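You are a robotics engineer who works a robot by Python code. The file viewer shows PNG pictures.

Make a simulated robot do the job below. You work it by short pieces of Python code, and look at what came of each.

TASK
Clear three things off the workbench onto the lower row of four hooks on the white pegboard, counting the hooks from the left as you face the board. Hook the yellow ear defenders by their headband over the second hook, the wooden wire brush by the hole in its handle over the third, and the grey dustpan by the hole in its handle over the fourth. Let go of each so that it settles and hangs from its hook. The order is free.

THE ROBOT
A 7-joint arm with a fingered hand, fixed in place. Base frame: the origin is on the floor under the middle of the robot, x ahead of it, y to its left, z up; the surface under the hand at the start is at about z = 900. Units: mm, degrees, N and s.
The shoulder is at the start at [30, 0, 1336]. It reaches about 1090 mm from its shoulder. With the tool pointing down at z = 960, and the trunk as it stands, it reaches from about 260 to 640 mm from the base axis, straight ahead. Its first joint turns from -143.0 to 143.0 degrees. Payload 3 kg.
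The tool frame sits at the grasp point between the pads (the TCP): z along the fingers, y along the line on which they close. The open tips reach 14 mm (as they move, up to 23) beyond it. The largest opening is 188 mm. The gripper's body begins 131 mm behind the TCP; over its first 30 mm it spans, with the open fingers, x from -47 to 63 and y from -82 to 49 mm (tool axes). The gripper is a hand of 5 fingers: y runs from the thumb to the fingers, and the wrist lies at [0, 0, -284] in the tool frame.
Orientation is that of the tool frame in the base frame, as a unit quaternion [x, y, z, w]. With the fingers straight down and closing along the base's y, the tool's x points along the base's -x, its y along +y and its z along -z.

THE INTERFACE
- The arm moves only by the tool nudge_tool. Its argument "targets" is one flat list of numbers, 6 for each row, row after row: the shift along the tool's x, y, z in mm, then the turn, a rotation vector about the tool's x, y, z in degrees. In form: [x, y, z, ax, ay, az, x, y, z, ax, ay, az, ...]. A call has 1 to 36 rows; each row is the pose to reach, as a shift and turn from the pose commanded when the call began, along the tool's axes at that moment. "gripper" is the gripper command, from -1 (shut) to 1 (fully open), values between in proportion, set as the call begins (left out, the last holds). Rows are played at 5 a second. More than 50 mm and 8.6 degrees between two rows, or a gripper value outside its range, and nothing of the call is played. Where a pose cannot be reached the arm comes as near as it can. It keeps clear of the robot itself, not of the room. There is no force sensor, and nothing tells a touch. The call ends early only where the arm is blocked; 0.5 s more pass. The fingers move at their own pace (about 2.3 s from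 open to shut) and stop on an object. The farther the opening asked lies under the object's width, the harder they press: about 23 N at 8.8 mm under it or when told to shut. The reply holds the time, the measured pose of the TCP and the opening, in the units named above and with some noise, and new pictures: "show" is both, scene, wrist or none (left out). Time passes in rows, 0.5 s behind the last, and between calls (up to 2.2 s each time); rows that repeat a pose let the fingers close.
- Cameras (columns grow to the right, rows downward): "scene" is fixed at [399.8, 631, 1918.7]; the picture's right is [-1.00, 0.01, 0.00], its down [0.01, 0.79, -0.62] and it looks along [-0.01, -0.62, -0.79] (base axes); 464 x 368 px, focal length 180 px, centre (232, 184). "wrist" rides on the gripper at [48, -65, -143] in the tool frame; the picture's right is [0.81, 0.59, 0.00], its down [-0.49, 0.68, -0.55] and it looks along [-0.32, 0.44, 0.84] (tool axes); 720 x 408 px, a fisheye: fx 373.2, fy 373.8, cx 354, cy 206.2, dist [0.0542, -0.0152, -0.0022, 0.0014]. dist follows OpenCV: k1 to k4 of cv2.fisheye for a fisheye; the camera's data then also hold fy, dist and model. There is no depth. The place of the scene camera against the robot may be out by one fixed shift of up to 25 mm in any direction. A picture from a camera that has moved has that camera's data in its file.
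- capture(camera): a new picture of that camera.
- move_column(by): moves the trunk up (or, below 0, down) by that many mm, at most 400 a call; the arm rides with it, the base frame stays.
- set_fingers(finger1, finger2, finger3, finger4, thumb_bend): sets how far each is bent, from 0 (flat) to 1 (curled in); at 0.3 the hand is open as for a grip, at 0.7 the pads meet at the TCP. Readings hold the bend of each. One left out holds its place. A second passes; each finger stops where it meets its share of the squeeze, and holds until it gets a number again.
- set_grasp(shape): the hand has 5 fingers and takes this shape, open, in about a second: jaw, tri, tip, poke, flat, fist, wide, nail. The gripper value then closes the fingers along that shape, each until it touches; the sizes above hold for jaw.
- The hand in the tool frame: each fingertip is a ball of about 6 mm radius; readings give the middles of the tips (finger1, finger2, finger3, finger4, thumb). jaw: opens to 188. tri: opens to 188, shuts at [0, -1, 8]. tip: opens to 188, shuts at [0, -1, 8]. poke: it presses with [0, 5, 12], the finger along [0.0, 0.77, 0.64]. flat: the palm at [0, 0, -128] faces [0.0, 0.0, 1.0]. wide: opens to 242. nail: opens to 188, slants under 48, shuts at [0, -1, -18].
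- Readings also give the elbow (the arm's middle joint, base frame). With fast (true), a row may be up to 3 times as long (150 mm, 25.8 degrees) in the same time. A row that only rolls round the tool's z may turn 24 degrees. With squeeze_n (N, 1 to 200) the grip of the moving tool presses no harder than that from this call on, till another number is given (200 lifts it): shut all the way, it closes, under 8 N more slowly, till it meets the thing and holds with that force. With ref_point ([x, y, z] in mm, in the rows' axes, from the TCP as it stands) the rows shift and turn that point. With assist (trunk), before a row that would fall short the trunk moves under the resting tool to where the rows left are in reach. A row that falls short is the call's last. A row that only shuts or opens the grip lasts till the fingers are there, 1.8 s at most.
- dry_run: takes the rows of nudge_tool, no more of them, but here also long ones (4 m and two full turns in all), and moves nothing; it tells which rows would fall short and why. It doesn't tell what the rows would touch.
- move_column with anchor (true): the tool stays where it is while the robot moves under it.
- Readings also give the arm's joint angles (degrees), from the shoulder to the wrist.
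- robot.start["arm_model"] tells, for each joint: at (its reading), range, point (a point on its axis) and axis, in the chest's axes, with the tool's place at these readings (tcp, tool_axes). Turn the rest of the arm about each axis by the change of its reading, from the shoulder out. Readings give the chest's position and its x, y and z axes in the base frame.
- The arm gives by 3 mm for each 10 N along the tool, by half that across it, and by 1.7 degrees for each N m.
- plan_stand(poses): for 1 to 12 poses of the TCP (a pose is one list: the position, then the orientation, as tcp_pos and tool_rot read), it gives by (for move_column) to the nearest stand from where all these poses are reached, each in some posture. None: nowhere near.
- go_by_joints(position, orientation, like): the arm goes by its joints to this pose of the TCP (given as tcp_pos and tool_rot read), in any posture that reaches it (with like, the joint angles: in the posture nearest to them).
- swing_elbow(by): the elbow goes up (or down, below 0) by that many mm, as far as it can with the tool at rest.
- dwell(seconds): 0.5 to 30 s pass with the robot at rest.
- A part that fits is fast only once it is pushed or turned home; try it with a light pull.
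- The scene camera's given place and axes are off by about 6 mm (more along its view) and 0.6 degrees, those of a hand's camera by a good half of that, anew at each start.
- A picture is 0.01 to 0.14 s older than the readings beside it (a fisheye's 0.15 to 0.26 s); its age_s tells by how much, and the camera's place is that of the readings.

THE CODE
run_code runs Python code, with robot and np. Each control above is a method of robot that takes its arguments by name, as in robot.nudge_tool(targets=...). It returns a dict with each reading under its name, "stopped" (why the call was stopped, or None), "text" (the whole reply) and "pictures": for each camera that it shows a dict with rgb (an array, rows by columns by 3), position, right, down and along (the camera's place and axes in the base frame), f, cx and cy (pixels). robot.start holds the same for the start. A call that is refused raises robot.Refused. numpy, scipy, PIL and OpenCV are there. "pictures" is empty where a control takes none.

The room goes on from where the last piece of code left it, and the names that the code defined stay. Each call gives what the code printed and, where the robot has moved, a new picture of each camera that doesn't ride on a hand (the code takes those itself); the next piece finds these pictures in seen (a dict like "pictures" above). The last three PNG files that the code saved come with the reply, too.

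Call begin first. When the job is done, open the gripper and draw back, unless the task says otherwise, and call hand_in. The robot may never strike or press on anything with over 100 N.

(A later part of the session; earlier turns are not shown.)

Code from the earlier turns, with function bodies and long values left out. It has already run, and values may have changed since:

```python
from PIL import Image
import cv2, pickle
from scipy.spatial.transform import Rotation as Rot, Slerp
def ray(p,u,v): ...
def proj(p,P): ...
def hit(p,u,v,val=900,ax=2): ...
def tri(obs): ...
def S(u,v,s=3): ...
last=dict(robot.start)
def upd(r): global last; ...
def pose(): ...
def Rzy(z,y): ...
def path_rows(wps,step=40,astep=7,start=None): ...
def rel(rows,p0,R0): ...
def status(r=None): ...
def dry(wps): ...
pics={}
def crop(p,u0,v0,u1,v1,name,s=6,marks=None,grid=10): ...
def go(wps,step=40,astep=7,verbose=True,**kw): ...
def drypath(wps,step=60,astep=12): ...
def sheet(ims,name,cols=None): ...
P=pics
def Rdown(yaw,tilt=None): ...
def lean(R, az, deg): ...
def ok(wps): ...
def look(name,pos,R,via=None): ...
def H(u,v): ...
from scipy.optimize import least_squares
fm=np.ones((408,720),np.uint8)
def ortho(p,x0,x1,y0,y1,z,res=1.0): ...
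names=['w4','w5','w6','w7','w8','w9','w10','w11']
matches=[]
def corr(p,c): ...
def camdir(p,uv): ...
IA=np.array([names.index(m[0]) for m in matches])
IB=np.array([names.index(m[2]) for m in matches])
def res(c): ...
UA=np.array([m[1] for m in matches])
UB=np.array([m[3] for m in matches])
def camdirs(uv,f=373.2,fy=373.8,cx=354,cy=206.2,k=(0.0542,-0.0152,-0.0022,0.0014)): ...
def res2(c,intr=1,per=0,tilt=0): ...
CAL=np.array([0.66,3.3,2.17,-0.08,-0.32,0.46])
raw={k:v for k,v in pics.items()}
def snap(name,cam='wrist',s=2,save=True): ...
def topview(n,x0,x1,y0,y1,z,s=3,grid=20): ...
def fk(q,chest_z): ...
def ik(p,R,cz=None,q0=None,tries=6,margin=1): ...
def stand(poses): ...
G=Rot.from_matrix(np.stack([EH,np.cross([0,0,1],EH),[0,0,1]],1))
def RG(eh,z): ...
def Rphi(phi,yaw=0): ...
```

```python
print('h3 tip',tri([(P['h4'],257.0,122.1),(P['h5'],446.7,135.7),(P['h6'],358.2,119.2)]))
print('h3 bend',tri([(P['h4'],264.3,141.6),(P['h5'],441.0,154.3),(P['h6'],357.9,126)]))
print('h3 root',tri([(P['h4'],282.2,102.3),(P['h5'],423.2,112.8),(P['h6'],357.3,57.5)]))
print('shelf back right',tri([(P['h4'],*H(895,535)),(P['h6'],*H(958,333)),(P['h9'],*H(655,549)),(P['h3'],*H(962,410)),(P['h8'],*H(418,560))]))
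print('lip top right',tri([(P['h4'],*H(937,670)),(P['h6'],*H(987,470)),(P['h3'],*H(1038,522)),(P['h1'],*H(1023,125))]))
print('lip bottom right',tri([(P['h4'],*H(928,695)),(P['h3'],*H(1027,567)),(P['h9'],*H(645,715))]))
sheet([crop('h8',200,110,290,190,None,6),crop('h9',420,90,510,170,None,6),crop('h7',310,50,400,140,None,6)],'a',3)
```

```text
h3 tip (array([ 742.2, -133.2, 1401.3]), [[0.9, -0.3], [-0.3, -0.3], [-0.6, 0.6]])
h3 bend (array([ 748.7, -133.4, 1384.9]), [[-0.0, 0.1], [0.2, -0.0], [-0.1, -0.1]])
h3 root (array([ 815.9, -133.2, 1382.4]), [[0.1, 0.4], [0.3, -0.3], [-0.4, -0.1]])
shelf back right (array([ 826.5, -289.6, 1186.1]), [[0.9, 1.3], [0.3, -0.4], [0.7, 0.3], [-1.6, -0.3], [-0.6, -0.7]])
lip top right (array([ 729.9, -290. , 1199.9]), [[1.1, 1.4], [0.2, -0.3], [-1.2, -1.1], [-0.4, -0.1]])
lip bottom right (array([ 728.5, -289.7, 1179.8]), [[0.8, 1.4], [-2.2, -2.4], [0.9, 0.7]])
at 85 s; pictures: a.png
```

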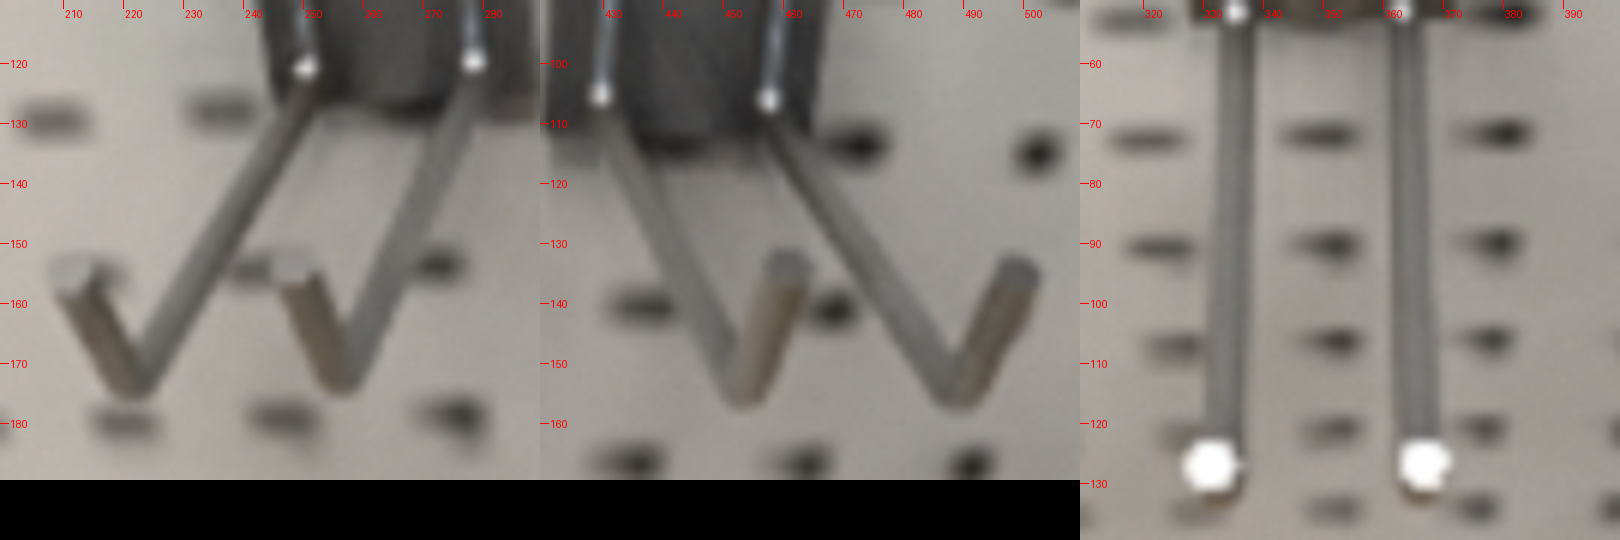

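```python
from scipy import ndimage as ndi
bn=['w1','w2','w3','h2','h3','h4','h5','h6','h7','h8','h9']
blobs={}
for n in bn:
    p=pics[n]; g=cv2.cvtColor(p['rgb'],cv2.COLOR_RGB2GRAY).astype(np.float32)
    bg=cv2.morphologyEx(g,cv2.MORPH_CLOSE,np.ones((17,17),np.uint8)); d=1-g/np.maximum(bg,1)
    lab,k=ndi.label((d>0.14)); out=[]
    for i,sl in enumerate(ndi.find_objects(lab)):
        m=lab[sl]==i+1
        if m.sum()<8 or max(m.shape)>18: continue
        wgt=d[sl]*m; cy,cx=ndi.center_of_mass(wgt); u=cx+sl[1].start; v=cy+sl[0].start
        if not fm[int(v),int(u)] or v<8 or v>400 or u<8 or u>712: continue
        X=hit(p,u,v,827,0)
        if -455<X[1]<380 and 1215<X[2]<1680 and np.linalg.norm(X-p['position'])<520 and (X-p['position'])@p['along']>0: out.append((u,v,X[1],X[2],d[sl].max()))
    blobs[n]=np.array(out)
A=np.vstack([blobs[n] for n in ('h4','h5','h8','h9')])
for col in (2,3):
    ps=np.arange(23,28,0.02); sc_=[np.exp(2j*np.pi*A[:,col]/p_).mean() for p_ in ps]; i=np.argmax(np.abs(sc_)); print(ps[i],abs(sc_[i]),np.angle(sc_[i])/2/np.pi*ps[i])
print({n:len(b) for n,b in blobs.items()})
```

```text
25.41999999999995 0.9595095693544545 -6.863679487650655
25.37999999999995 0.9730397388085488 1.4611750314013732
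{'w1': 162, 'w2': 128, 'w3': 169, 'h2': 104, 'h3': 103, 'h4': 151, 'h5': 171, 'h6': 147, 'h7': 88, 'h8': 78, 'h9': 135}
at 85 s; pictures: none, as the robot has not moved
```

```python
BU=[];BI=[];BG=[]
for i,n in enumerate(bn):
    b=blobs[n]
    gy=(b[:,2]+6.8)/25.4; gz=(b[:,3]-0.4)/25.4
    oy=np.angle(np.exp(2j*np.pi*gy).mean())/2/np.pi; oz=np.angle(np.exp(2j*np.pi*gz).mean())/2/np.pi
    k=(np.abs(gy-oy-np.round(gy-oy))<.13)&(np.abs(gz-oz-np.round(gz-oz))<.13)
    print(n,round(oy*25.4,1),round(oz*25.4,1),k.sum())
    BU.append(b[k,:2]); BI+= [i]*k.sum(); BG.append(np.stack([np.round(gy-oy)[k],np.round(gz-oz)[k]-54],1))
BU=np.vstack(BU); BI=np.array(BI); BG=np.vstack(BG)
alln=names+bn
def res3(c,intr=0):
    kw=dict(f=373.2+c[7]*intr,fy=373.8+c[7]*intr,cx=354+c[8]*intr,cy=206.2+c[9]*intr)
    DA=camdirs(UA,**kw); DB=camdirs(UB,**kw); DC=camdirs(BU,**kw)
    e=c[16:].reshape(-1,6)
    qs=[corr(corr(raw[n],c),e[i]) for i,n in enumerate(alln)]
    Ms=np.array([np.stack([q['right'],q['down'],q['along']],1) for q in qs]); Os=np.array([q['position'] for q in qs])
    def h(I,D):
        d=np.einsum('nij,nj->ni',Ms[I],D); o=Os[I]; return o+d*((c[6]-o[:,2])/d[:,2])[:,None]
    A=h(IA,DA); B=h(IB,DB); sc_=(np.linalg.norm(A-Os[IA],axis=1)+np.linalg.norm(B-Os[IB],axis=1))/2/373
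    X=np.stack([0*BG[:,0],BG[:,0]*c[13],BG[:,1]*c[14]],1)
    X=Rot.from_euler('z',c[15],degrees=True).apply(X)+c[10:13]
    I=BI+len(names); d=np.einsum('nji,nj->ni',Ms[I],X-Os[I]); d/=np.linalg.norm(d,axis=1)[:,None]
    rb=(d-DC)*373
    return np.r_[((A-B)[:,:2]/sc_[:,None]).ravel(),rb.ravel()*.5,c[:3]/3*.5,c[3:6]/.4*.5,c[7:10]*.1,(e[:,:3]/.35).ravel(),(e[:,3:]/.06).ravel()]
np.set_printoptions(precision=2, suppress=True, linewidth=150)
x0=np.r_[CAL,899.5,0,0,0,827,-6.8,54*25.4+.4,25.4,25.4,0,np.zeros(6*len(alln))]
for intr in (0,1):
    s3=least_squares(res3,x0,loss='soft_l1',f_scale=.4,args=(intr,),max_nfev=25)
    print(s3.x[:16],np.median(np.abs(s3.fun[2*len(matches):2*len(matches)+3*len(BU)]))*2)
    if intr==0: s30=s3; print(s3.x[16:].reshape(-1,6))
```

```text
w1 -0.6 0.5 162
w2 0.4 -0.4 128
w3 2.2 0.1 169
h2 0.0 -0.8 104
h3 -0.9 -1.9 103
h4 1.4 0.8 151
h5 -0.6 0.4 171
h6 0.3 -0.8 147
h7 -1.0 -0.1 87
h8 -1.6 -1.6 78
h9 -0.6 -0.5 135
[   0.55    3.61    2.02   -0.01   -0.34    0.46  899.62    0.     -0.     -0.    827.57   -6.2  1371.28   25.48   25.45   -0.03] 0.17811174159426296
[[ 0.12  0.29  0.03 -0.05  0.02  0.03]
 [ 0.09 -0.29  0.05  0.01  0.01 -0.02]
 [-0.07  0.02 -0.08  0.01 -0.05 -0.03]
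 [ 0.08  0.24  0.01 -0.05  0.02  0.02]
 [-0.44  0.13  0.38 -0.11 -0.06 -0.  ]
 [ 0.22 -0.26 -0.1   0.01  0.05  0.02]
 [ 0.01  0.08  0.18 -0.03  0.05 -0.06]
 [ 0.03 -0.07 -0.14  0.01 -0.01  0.04]
 [ 0.27  0.05 -0.    0.02  0.13 -0.03]
 [-0.11 -0.12 -0.04  0.03 -0.02  0.06]
 [-0.06 -0.11 -0.53  0.21 -0.03 -0.09]
 [-0.01  0.02 -0.14  0.01 -0.04  0.05]
 [-0.66 -0.79  0.3   0.03 -0.05  0.04]
 [ 1.44  0.43  0.28 -0.14  0.03  0.01]
 [-0.31  0.46 -0.05 -0.06 -0.03 -0.05]
 [ 0.12 -0.09 -0.01  0.01  0.03  0.02]
 [ 0.02  0.19 -0.17 -0.02 -0.01  0.  ]
 [-0.72 -0.32  0.01  0.08 -0.01 -0.02]
 [-0.01 -0.04  0.24  0.    0.02 -0.07]]
[   0.27    3.59    1.79    0.04   -0.59    0.45  899.75    0.14   -1.86   -0.41  827.51   -6.12 1371.32   25.49   25.46   -0.03] 0.17413551358815896
at 85 s; pictures: none, as the robot has not moved
```

```python
CAL=s30.x[:6].copy(); E=s30.x[16:].reshape(-1,6); BOARD=s30.x[10:16].copy()
for k in raw:
    if 'dist' in raw[k]: pics[k]=corr(raw[k],CAL)
for i,n in enumerate(alln): pics[n]=corr(pics[n],E[i])
np.set_printoptions(precision=1, suppress=True, linewidth=150)
HK={}
def T(n,obs):
    X,e=tri(obs); HK[n]=X; print(n,X,e); return X
T('3tip',[(P['h4'],257.0,122.1),(P['h5'],446.7,135.7),(P['h6'],358.2,119.2),(P['w1'],335.5,144.5),(P['w2'],427,309)])
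T('3bend',[(P['h4'],264.3,141.6),(P['h5'],441.0,154.3),(P['h6'],357.9,126),(P['w1'],340.5,134.5),(P['w2'],429.5,297)])
T('3root',[(P['h4'],282.2,102.3),(P['h5'],423.2,112.8),(P['h6'],357.3,57.5),(P['w1'],311,140.5),(P['w2'],395.5,284.5)])
T('4Ltip',[(P['h8'],211.5,155),(P['h9'],460.6,133.6),(P['h7'],331.2,127),(P['w2'],306.3,172.5)])
T('4Rtip',[(P['h8'],248,154),(P['h9'],499.2,135),(P['h7'],366.8,127),(P['w2'],290.3,155.8)])
T('4Lbend',[(P['h8'],221.5,173),(P['h9'],453.3,154.5),(P['h7'],333,130.5),(P['w2'],311.3,161.7)])
T('4Rbend',[(P['h8'],256.5,172),(P['h9'],489.2,154.6),(P['h7'],366.3,130.5),(P['w2'],296.5,145.3)])
T('4Rroot',[(P['h8'],278.3,121.5),(P['h9'],457.7,108),(P['h7'],363.5,52.5),(P['w2'],268.5,150)])
T('2tip',[(P['w1'],444,278),(P['w3'],322,257)]);T('2bend',[(P['w1'],446,266),(P['w3'],329.5,241),(P['h2'],*H(128,77))]);T('2root',[(P['w1'],411,257.3),(P['w3'],299,231.7),(P['h4'],*H(108,252))])
T('bh',[(P['w4'],249.3,160.8),(P['w5'],288.6,126.7),(P['w7'],292.9,261.9),(P['w6'],*H(135,109))])
T('ph',[(P['w4'],512.9,182.0),(P['w5'],701.3,76.5),(P['w6'],413.6,189.3),(P['w9'],*H(634,699)),(P['w10'],*H(15,185))])
sheet([crop('w10',360,125,540,325,None,4),crop('w11',240,120,440,310,None,4),crop('w9',370,0,570,100,None,4),crop('h1',235,275,365,370,None,5)],'a',2)
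```

```text
3tip [ 746.  -133.7 1397.8] [[1.6, 0.7], [-0.6, 0.9], [-0.0, -0.8], [-0.3, 0.2], [0.3, 0.6]]
3bend [ 753.1 -133.9 1381. ] [[0.9, 0.7], [-0.1, 0.7], [0.5, -1.8], [0.4, -0.0], [0.3, 0.6]]
3root [ 823.3 -133.7 1377.7] [[1.2, 1.0], [-0.1, 0.5], [0.1, -2.1], [-0.1, -0.2], [0.8, 0.6]]
4Ltip [ 734.8 -377.1 1398.6] [[0.5, 0.8], [-1.1, 1.7], [0.1, 0.5], [-1.5, 1.0]]
4Rtip [ 734.1 -399.3 1399. ] [[0.7, 0.3], [-0.8, 1.4], [-0.1, 0.5], [-1.1, 0.9]]
4Lbend [ 742.7 -377.2 1382.2] [[0.4, -0.5], [-0.6, -0.3], [0.4, 0.6], [0.2, -0.0]]
4Rbend [ 742.3 -399.4 1382.5] [[0.1, -0.6], [-0.2, 0.1], [-0.0, 0.3], [0.0, -0.1]]
4Rroot [ 819.9 -399.4 1378.8] [[0.1, 0.1], [0.4, 0.3], [0.2, -0.6], [0.4, 0.3]]
2tip [ 745.2   95.7 1399.2] [[-0.0, 0.2], [0.0, -0.2]]
2bend [ 753.5   96.4 1381.2] [[-0.0, 0.5], [0.0, 0.2], [1.1, 0.5]]
2root [ 820.2   94.  1378.5] [[0.8, -0.1], [0.0, -0.3], [0.4, -1.2]]
bh [ 289.8 -572.3  939.6] [[0.1, -0.2], [-0.2, -0.0], [-0.1, 0.0], [-0.1, 0.3]]
ph [ 570.6 -407.6  958.7] [[-0.1, 0.4], [-0.1, -0.5], [-0.1, 0.0], [0.1, 0.1], [0.2, 0.1]]
at 85 s; pictures: a.png
```

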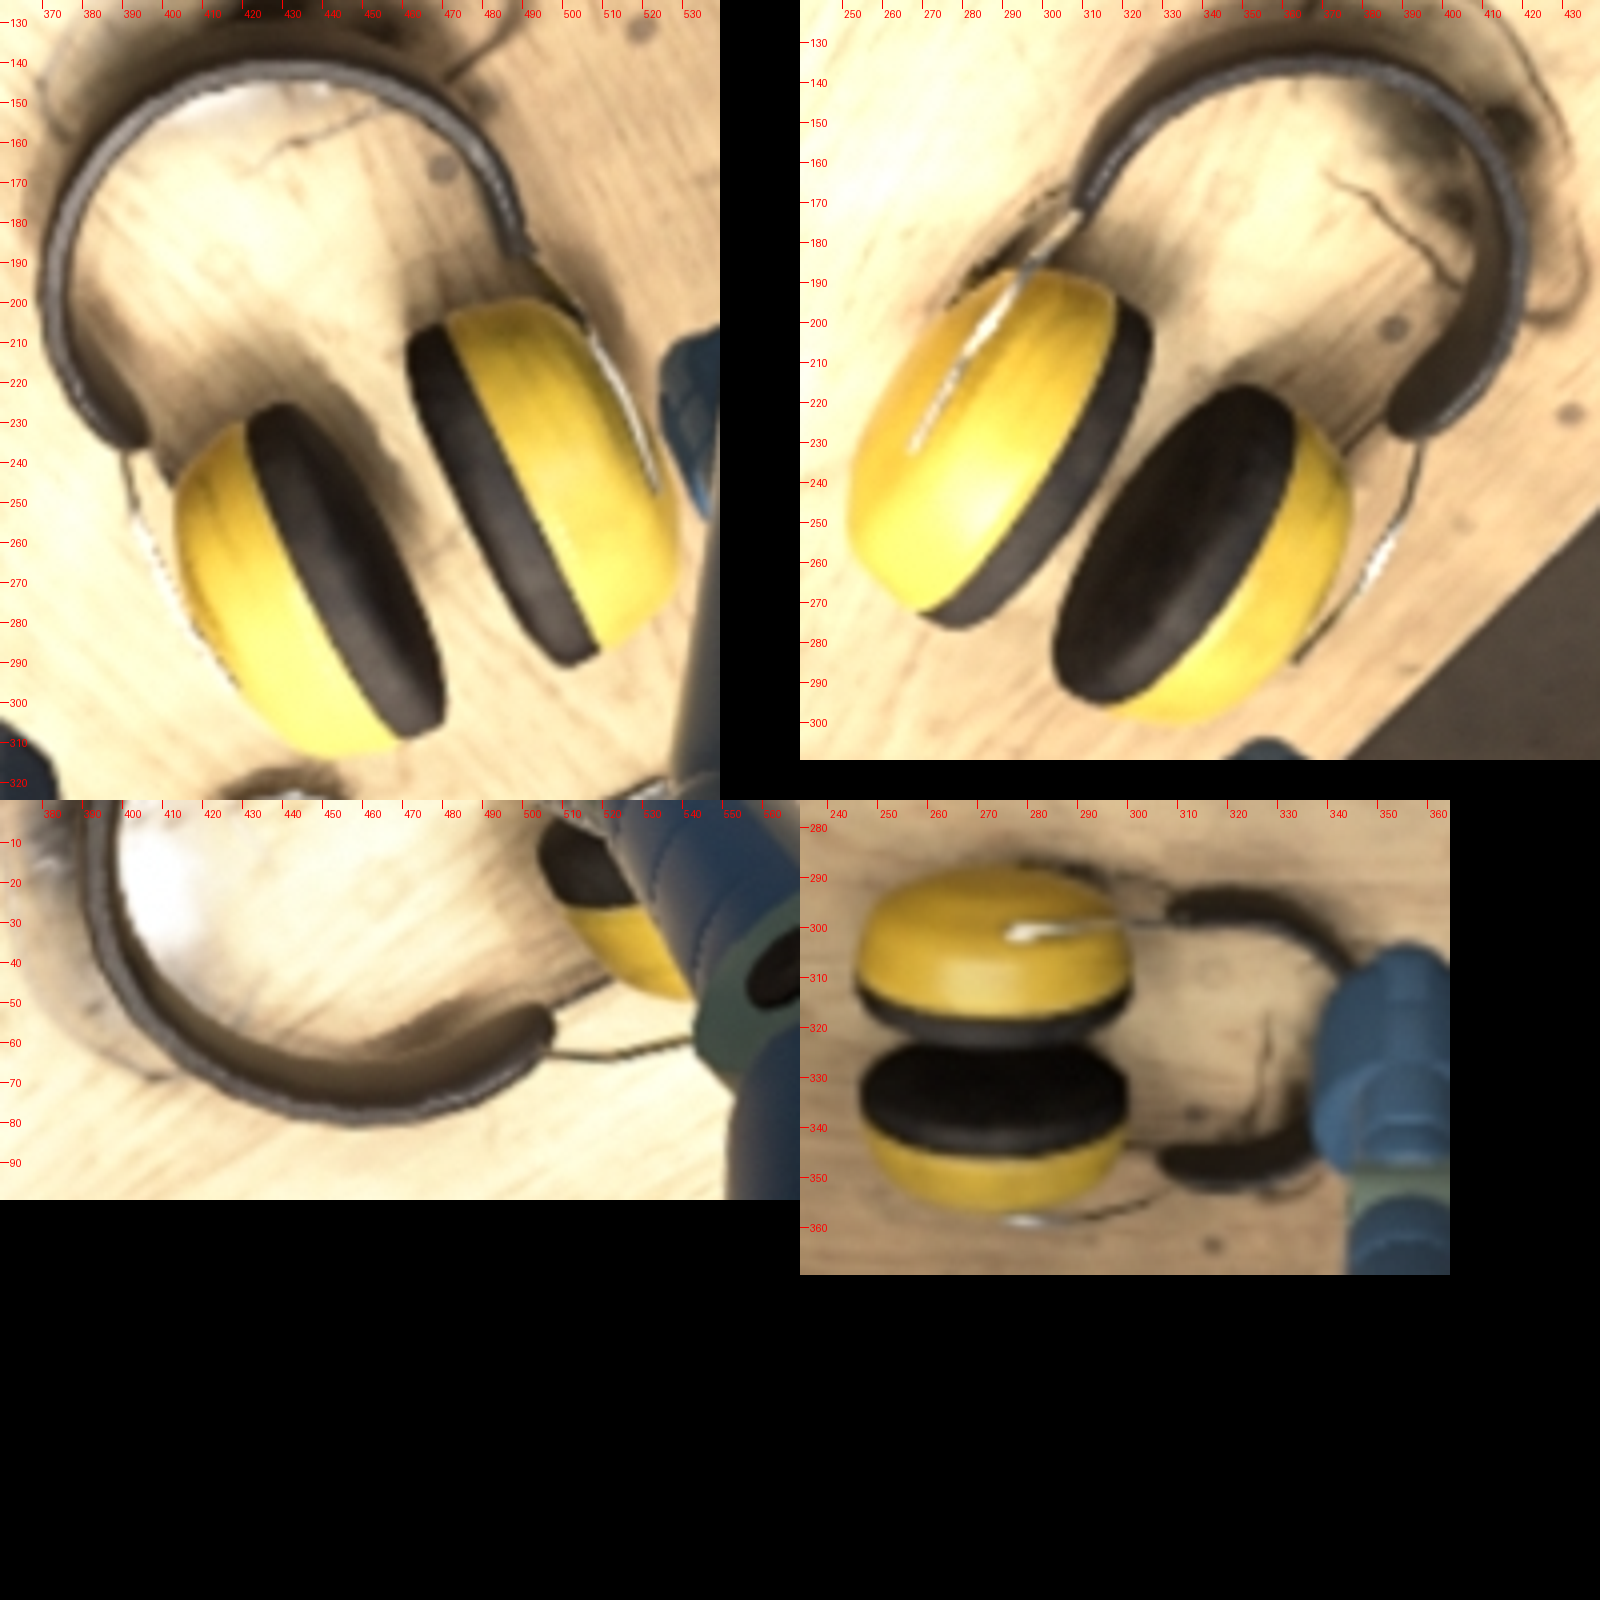

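```python
T('e+',[(P['w10'],390,236),(P['w11'],309,173),(P['w9'],505,63),(P['h1'],308.5,299)])
T('e-',[(P['w10'],486,189),(P['w11'],394,229),(P['h1'],310,353)])
T('wire+',[(P['w11'],267,232),(P['h1'],276,301.5)]); T('wire-',[(P['w10'],524,247),(P['w11'],363,285)])
edge={'w10':[(374,210),(373.5,190),(381,168),(397,152),(415,144),(432,141.5),(452,145.5),(470,156),(481,170)],
      'w11':[(314,163),(324,151),(340,141),(365,135.5),(388,139),(405,151),(415,168),(418.5,187),(415,206),(405,222)],
      'w9':[(394,10),(396,30),(405,49),(420,66),(440,76),(460,79),(480,76),(495,69)]}
def arc(c,n=400):
    t=np.linspace(-2.1,2.1,n); x=c[3]*np.sin(t); y=-c[4]*np.cos(t)
    return np.stack([c[0]+x,c[1]+y,c[2]+c[5]*x+c[6]*y],1)
def f(c):
    o=[]
    for n,pts in edge.items():
        uv=proj(P[n],arc(c,2000)); o+=[np.min(np.linalg.norm(uv-q,axis=1)) for q in pts]
    return o
s_=least_squares(f,[335,-75,940,53,53,0,0],diff_step=1e-4,x_scale=[1,1,1,1,1,.02,.02]); print(np.round(s_.x,3).tolist(),np.round(s_.fun,1))
ARC=s_.x
for dz in (20,30):
    a=arc(ARC,15); lo=a-[0,0,dz]
im1=crop('w9',370,0,570,100,None,5,marks=list(a)+list(a-[0,0,20])+list(a-[0,0,30])); im2=crop('w11',290,120,440,250,None,5,marks=list(a)+list(a-[0,0,20])+list(a-[0,0,30]))
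sheet([im1,im2],'a',1)
print('cup ends',hit(P['h1'],245,308,937),hit(P['h1'],246,336,937),hit(P['h1'],301,310,937),hit(P['h1'],300,336,937))
```

```text
e+ [387.8 -53.3 939.1] [[1.1, 0.9], [-1.2, 0.8], [0.6, -2.0], [2.1, -0.7]]
e- [286.1 -50.4 948.4] [[2.3, 0.9], [1.0, 1.2], [0.9, -1.7]]
wire+ [396.2   0.5 975.7] [[0.2, 0.4], [0.1, -0.2]]
wire- [283.2  11.2 971.3] [[0.1, 0.1], [0.0, -0.1]]
[334.977, -67.402, 942.261, 53.295, 53.188, -0.01, 0.219] [0.5 0.8 0.3 0.4 0.4 0.7 0.3 0.1 1.1 0.8 0.6 0.4 1.  0.2 0.4 0.8 0.2 0.5 0.6 0.2 0.  0.4 0.6 0.6 0.5 0.1 0.6]
cup ends [364.9  69.  937. ] [307.2  72.9 937. ] [364.  -34.8 937. ] [311.4 -30.2 937. ]
at 85 s; pictures: a.png
```

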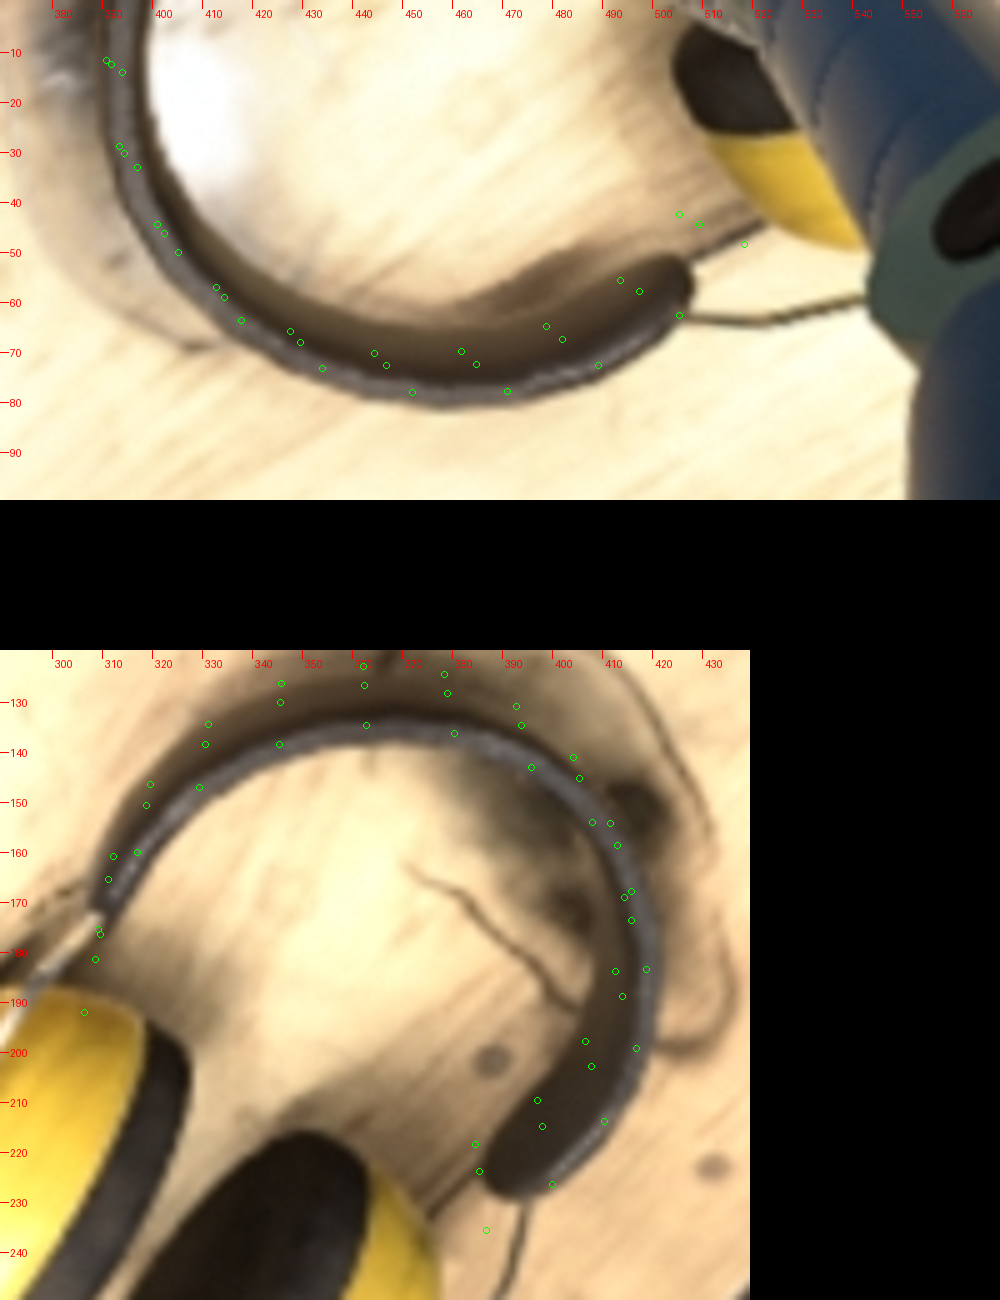

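```python
a=np.radians(5); Re=RG([0.02,-np.cos(a),-np.sin(a)],[0,np.sin(a),-np.cos(a)])
Pe=np.array([334.5,-82,924.])
p0=np.array([480,-200,1300.])
wp=[([600,-280,1370],Rphi(45)),(p0,Rdown(-234))]
if ok(wp): go(wp)
p1=np.array([430,-130,1200.])
wp=[(p1,Rdown(-150)),(p1,Rdown(-60)),(Pe+[0,0,130],Re)]
if ok(wp): go(wp)
print(stand([(Pe,Re)]))
```

```text
t 88.5 pos [479.3, -198.5, 1298.7] z [-0.004, -0.004, -1.0] y [-0.807, -0.59, 0.006] w 187.4 J [60.8, 10.3, -29.8, 15.1, 49.0, 25.6, 109.2] trunk [-465.0, 25.0] stopped None
would fall short: row 16, 17, 18, 19, 20, 21 (row 16: joint 3, 7 at its end (1 is at the shoulder); short by 4.0 mm and 91.0 degrees; another posture of the arm reaches the last pose; with assist the robot looks for a place from which the rows are in reach)
fingertips at the last pose, as now bent (base frame): [[277.0, -165.0, 1039.0], [238.0, -54.0, 1049.0], [332.0, 17.0, 1055.0], [429.0, -50.0, 1050.0], [394.0, -162.0, 1041.0]]
by: 0.0
at 89 s; pictures: scene
```

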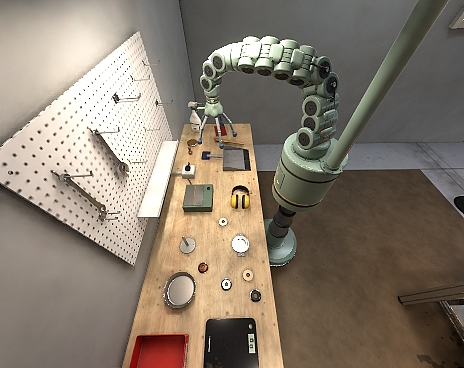

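```python
def gj(p,R,like=None):
    kw={} if like is None else dict(like=[float(a) for a in like])
    r=upd(robot.go_by_joints(position=[float(a) for a in p],orientation=R.as_quat().tolist(),**kw)); status(r); return r
gj([430,-130,1250],Rdown(36),[17,10,0,25,0,17,-140])
wp=[(Pe+[0,0,130],Re),(Pe,Re)]
print(ok(wp))
```

```text
t 93.9 pos [430.1, -128.2, 1248.8] z [0.003, -0.003, -1.0] y [-0.589, 0.808, -0.004] w 187.4 J [16.5, 10.4, 2.0, 26.4, -5.1, 14.4, -141.1] trunk [-465.0, 25.0] stopped None
True
at 94 s; pictures: scene
```

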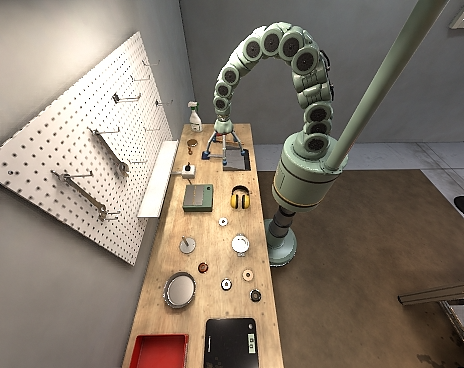

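```python
def fingers(t=None,f1=None,f2=None,f3=None,f4=None,n=1):
    kw={k:v for k,v in dict(thumb_bend=t,finger1=f1,finger2=f2,finger3=f3,finger4=f4).items() if v is not None}
    r=upd(robot.set_fingers(**kw))
    if n>1: r=upd(robot.dwell(seconds=n-1))
    ft=G.inv().apply(np.array(r['fingertips']))
    print('bend',r['bend'],'tips(grip frame)',np.round(ft,1).tolist()); return r
go([(Pe+[0,0,130],Re)])
fingers(t=.44,f1=.44,f2=.38,f3=.62,f4=.38,n=2)
go([(Pe+[0,0,45],Re)],step=20); upd(robot.dwell(seconds=.5))
p=snap('e1',save=False)
t,R=pose(); tips=t+R.apply(np.array(last['fingertips'])); print(tips)
crop(p,0,0,720,408,'a',2,marks=list(arc(ARC,15))+list(tips-[0,0,45]),grid=50)
```

```text
t 95.6 pos [333.0, -81.7, 1055.3] z [-0.001, 0.09, -0.996] y [-0.601, 0.796, 0.073] w 187.4 J [19.7, 17.9, 3.4, 32.9, -11.1, -1.2, -141.0] trunk [-465.0, 25.0] stopped None
bend [0.44, 0.38, 0.62, 0.38, 0.44] tips(grip frame) [[54.4, 39.2, 7.2], [-25.2, 78.0, 7.8], [-24.0, -0.7, 7.0], [-25.4, -76.3, 7.5], [55.2, -39.9, 7.0]]
t 99.4 pos [334.1, -84.1, 967.9] z [-0.004, 0.087, -0.996] y [-0.603, 0.794, 0.072] w 64.2 J [18.7, 23.7, 3.2, 30.3, -12.9, -3.6, -139.2] trunk [-465.0, 25.0] stopped None
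[[ 295.9 -138.2  955.8]
 [ 255.7  -59.5  962. ]
 [ 334.4  -59.4  962.9]
 [ 410.   -56.6  962.7]
 [ 375.  -137.5  956.1]]
at 100 s; pictures: scene, a.png
```

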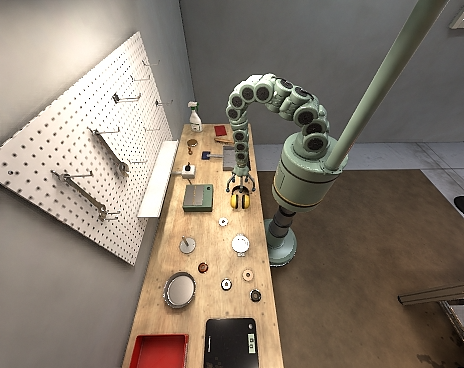

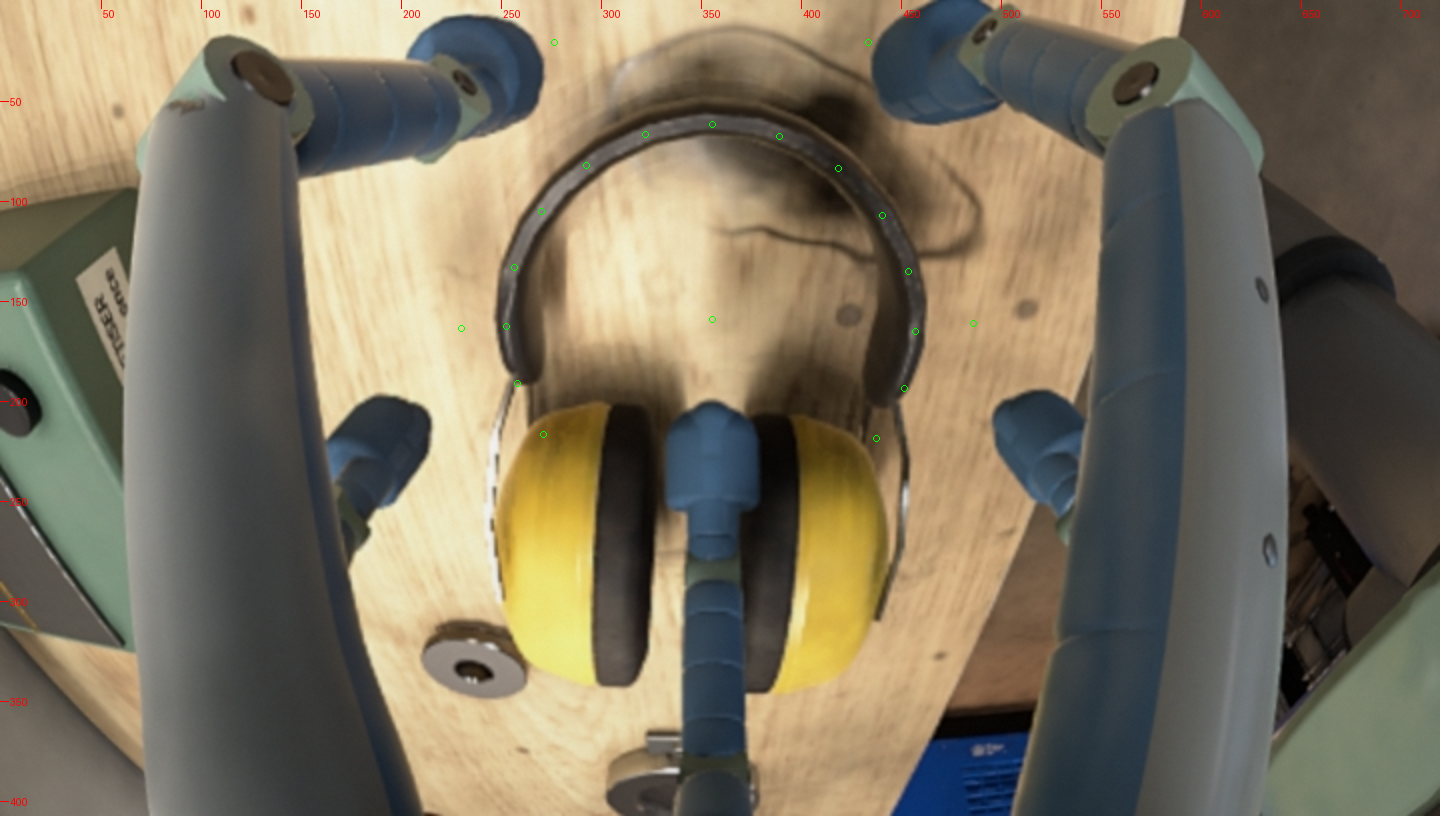

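```python
Pe=np.array([335,-80,925.])
go([(Pe,Re)],step=12); 
snap('e2',save=False)
fingers(t=.7,f1=.7,f2=.7,f4=.7,n=2)
snap('e3',save=False)
sheet([Image.fromarray(pics[k]['rgb']) for k in ('e2','e3')],'a',2)
```

```text
t 101.1 pos [333.4, -78.3, 926.5] z [-0.001, 0.086, -0.996] y [-0.603, 0.794, 0.069] w 64.2 J [13.8, 27.2, 7.8, 28.1, -9.7, -4.0, -146.8] trunk [-465.0, 25.0] stopped None
bend [0.51, 0.45, 0.62, 0.46, 0.58] tips(grip frame) [[38.9, 29.4, 11.5], [-19.2, 62.8, 9.8], [-24.0, -0.7, 7.0], [-18.5, -60.1, 11.4], [37.7, -27.7, 13.2]]
at 103 s; pictures: scene, a.png
```

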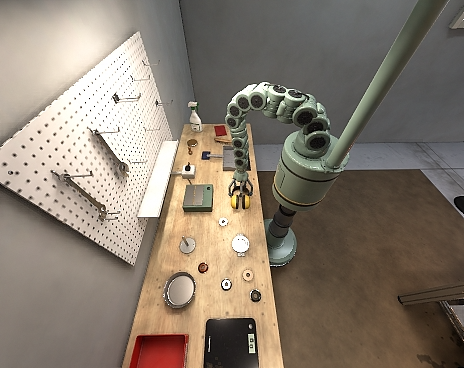

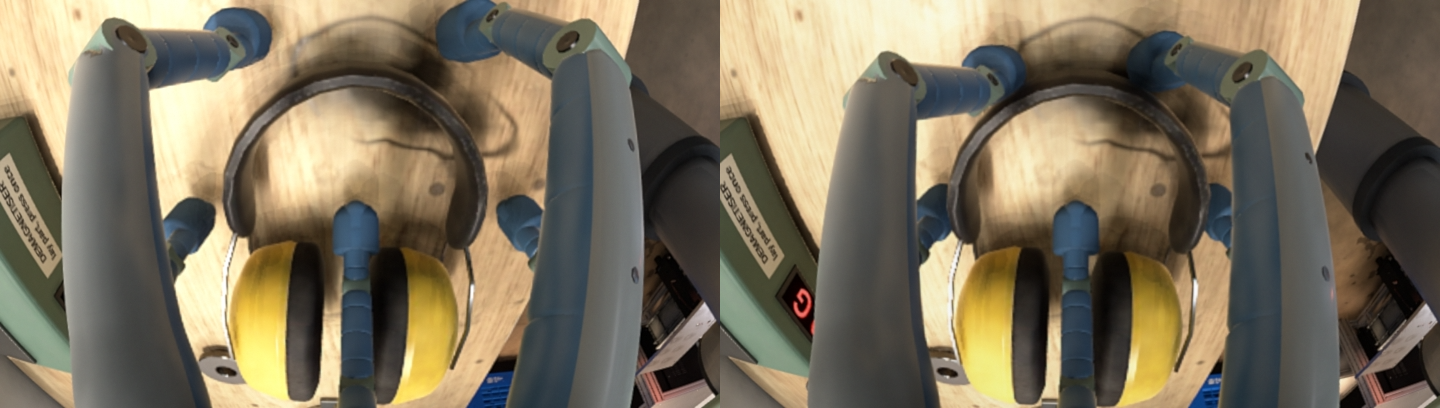

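```python
def show(ns,name='a',cols=2): sheet([Image.fromarray(pics[k]['rgb']) for k in ns],name,cols)
def tipsG(): return np.round(G.inv().apply(np.array(last['fingertips'])),1).tolist()
t,R=pose()
go([(t+[0,0,30],R)],step=6); upd(robot.dwell(seconds=.5)); snap('e4',save=False); print(tipsG())
upd(robot.dwell(seconds=2)); snap('e5',save=False); print(tipsG())
show(['e4','e5'])
```

```text
t 104.7 pos [335.7, -78.0, 956.1] z [0.001, 0.091, -0.996] y [-0.609, 0.79, 0.072] w 36.1 J [16.6, 25.2, 5.8, 29.5, -9.0, -3.9, -146.3] trunk [-474.0, 16.0] stopped None
[[34.8, 25.9, 13.3], [-20.7, 64.1, 10.9], [-24.0, -0.7, 7.0], [-18.5, -60.1, 11.4], [34.4, -25.6, 11.8]]
[[34.8, 25.9, 13.3], [-20.7, 64.1, 10.9], [-24.0, -0.7, 7.0], [-18.5, -60.1, 11.4], [34.4, -25.6, 11.8]]
at 107 s; pictures: scene, a.png
```

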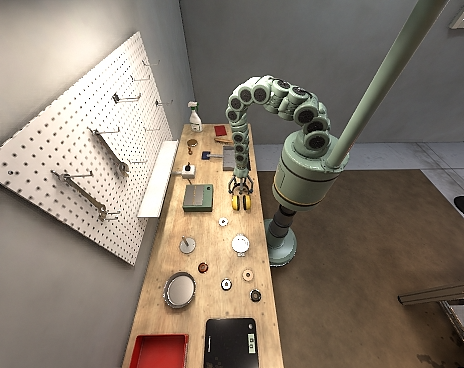

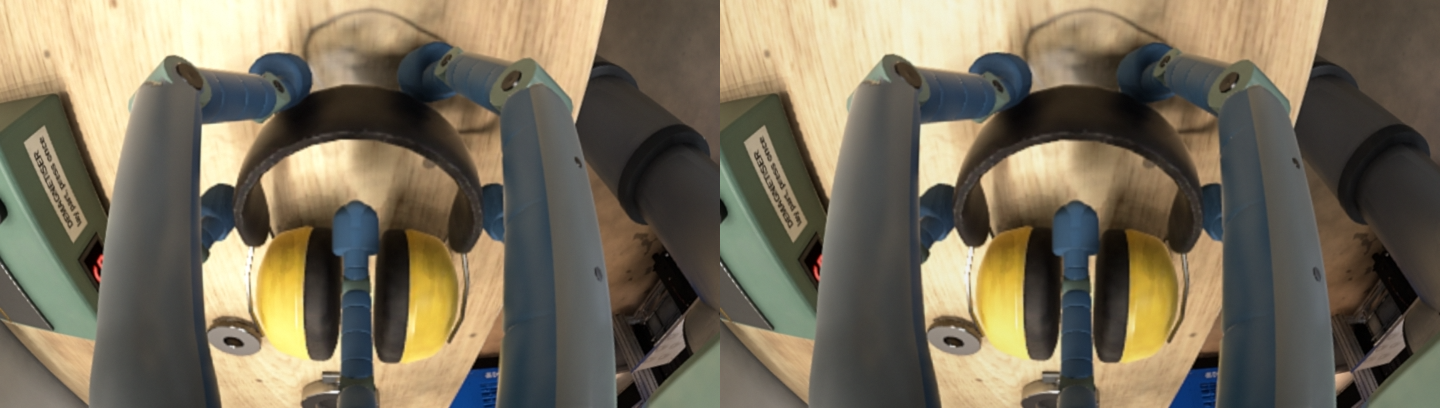

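```python
go([(Pe+[0,2,2],Re)],step=6); snap('e4',save=False)
fingers(t=.42,f1=.42,f2=.38,f4=.38,n=1.5)
go([(Pe+[0,0,100],Re)],step=15); upd(robot.dwell(seconds=.5))
p=snap('e5',save=False)
crop(p,0,0,720,408,'a',2,marks=list(arc(ARC,15)),grid=50)
```

```text
t 108.6 pos [333.1, -78.8, 926.7] z [-0.003, 0.083, -0.997] y [-0.605, 0.793, 0.068] w 29.3 J [14.8, 27.1, 6.6, 28.3, -10.2, -4.2, -145.3] trunk [-474.0, 16.0] stopped None
bend [0.42, 0.38, 0.62, 0.38, 0.43] tips(grip frame) [[58.5, 42.1, 7.7], [-25.2, 77.9, 7.9], [-24.0, -0.7, 7.0], [-26.3, -77.3, 7.7], [57.8, -42.4, 7.8]]
t 112.1 pos [334.9, -81.4, 1022.1] z [0.002, 0.083, -0.997] y [-0.604, 0.795, 0.065] w 69.7 J [18.7, 20.7, 3.2, 31.9, -9.2, -2.7, -142.4] trunk [-474.0, 16.0] stopped None
at 113 s; pictures: scene, a.png
```

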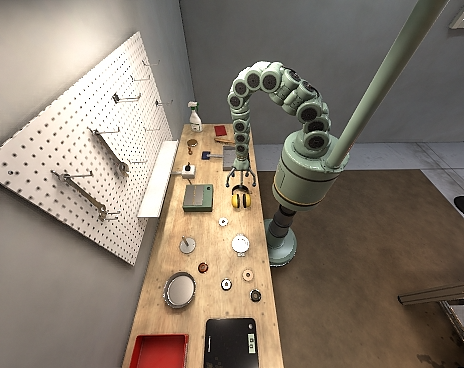

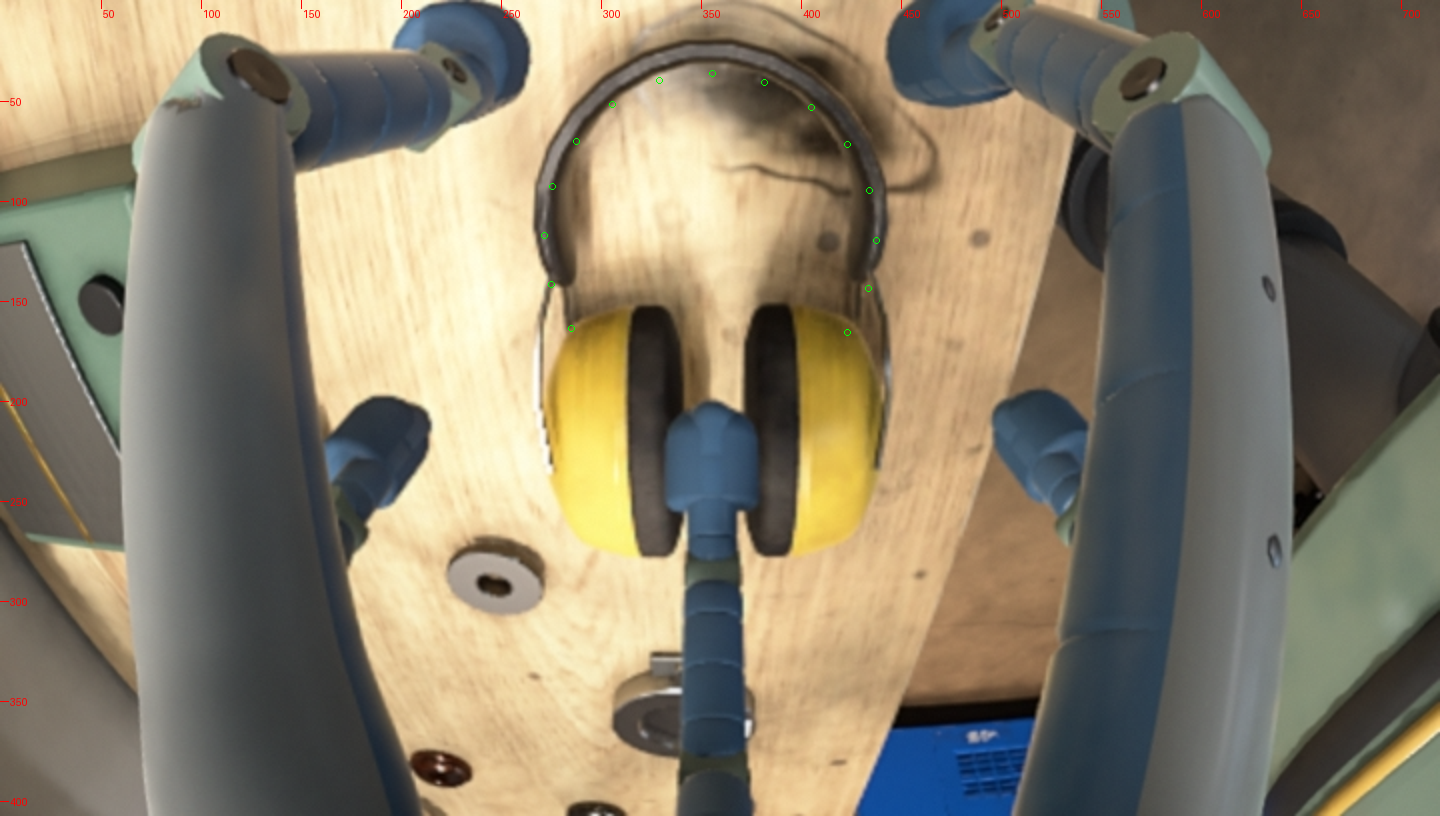

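```python
upd(robot.set_grasp(shape='jaw'))
pp=np.array([345,-50,1080.])
wp=[(pp,Rdown(36)),(pp,Rdown(-54)),([335,-20,1040],Rdown(-144))]
if ok(wp): go(wp)
upd(robot.dwell(seconds=.5)); p=snap('e6',save=False)
sheet([topview('e5',250,420,-160,90,936,4),topview('e6',250,420,-160,90,936,4)],'a')
```

```text
would fall short: row 18 (row 18: joint 3, 7 at its end (1 is at the shoulder); short by 3.0 mm and 29.0 degrees; another posture of the arm reaches the last pose; with assist the robot looks for a place from which the rows are in reach)
fingertips at the last pose, as now bent (base frame): [[394.0, 60.0, 1035.0], [431.0, -51.0, 1034.0], [335.0, -121.0, 1035.0], [240.0, -51.0, 1034.0], [278.0, 60.0, 1034.0]]
at 114 s; pictures: scene, a.png
```

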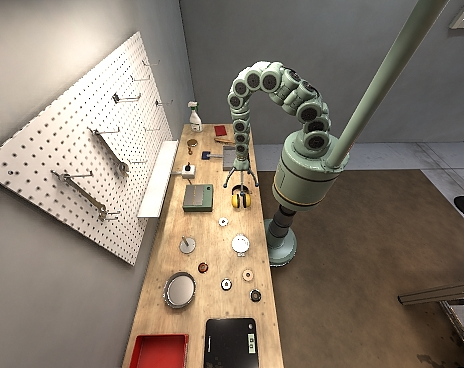

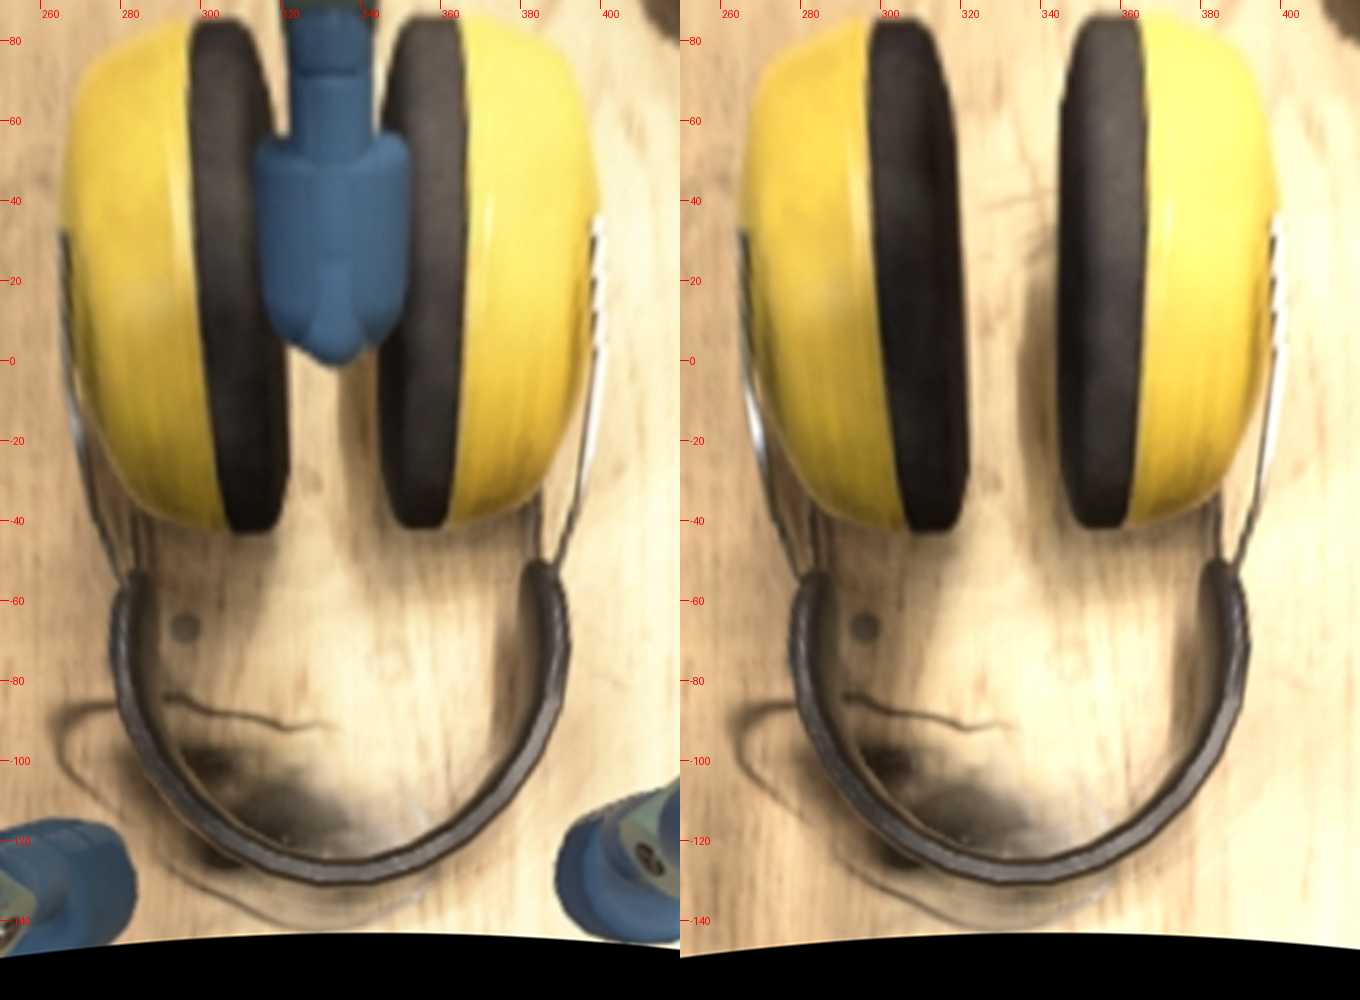

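```python
def rel(rows,p0,R0):
    out=[]; prev=np.zeros(3)
    for p,R in rows:
        rv=(R0.inv()*R).as_rotvec(); n=np.linalg.norm(rv)
        if n>1e-6:
            alt=rv-rv/n*2*np.pi
            if np.linalg.norm(alt-prev)<np.linalg.norm(rv-prev): rv=alt
        prev=rv
        out+=list(R0.inv().apply(p-p0))+list(np.degrees(rv))
    return [float(a) for a in out]
wp=[(pp,Rdown(36)),(pp,Rdown(-54)),([335,-20,1040],Rdown(-144))]
if ok(wp):
    go(wp[:2]); go(wp[2:])
    upd(robot.dwell(seconds=.5)); p=snap('e6',save=False)
    sheet([topview('e5',250,420,-160,90,936,4),topview('e6',250,420,-160,90,936,4)],'a')
```

```text
t 117.5 pos [344.3, -48.7, 1081.8] z [0.001, 0.002, -1.0] y [0.809, 0.588, 0.002] w 187.6 J [8.3, 16.3, 4.4, 33.8, 51.3, -2.4, -102.0] trunk [-474.0, 16.0] stopped None
t 120.5 pos [335.8, -22.4, 1039.1] z [0.007, -0.002, -1.0] y [0.583, -0.813, 0.006] w 187.6 J [1.8, 16.1, 27.3, 34.7, 59.8, -12.9, -47.2] trunk [-474.0, 16.0] stopped None
at 121 s; pictures: scene, a.png
```

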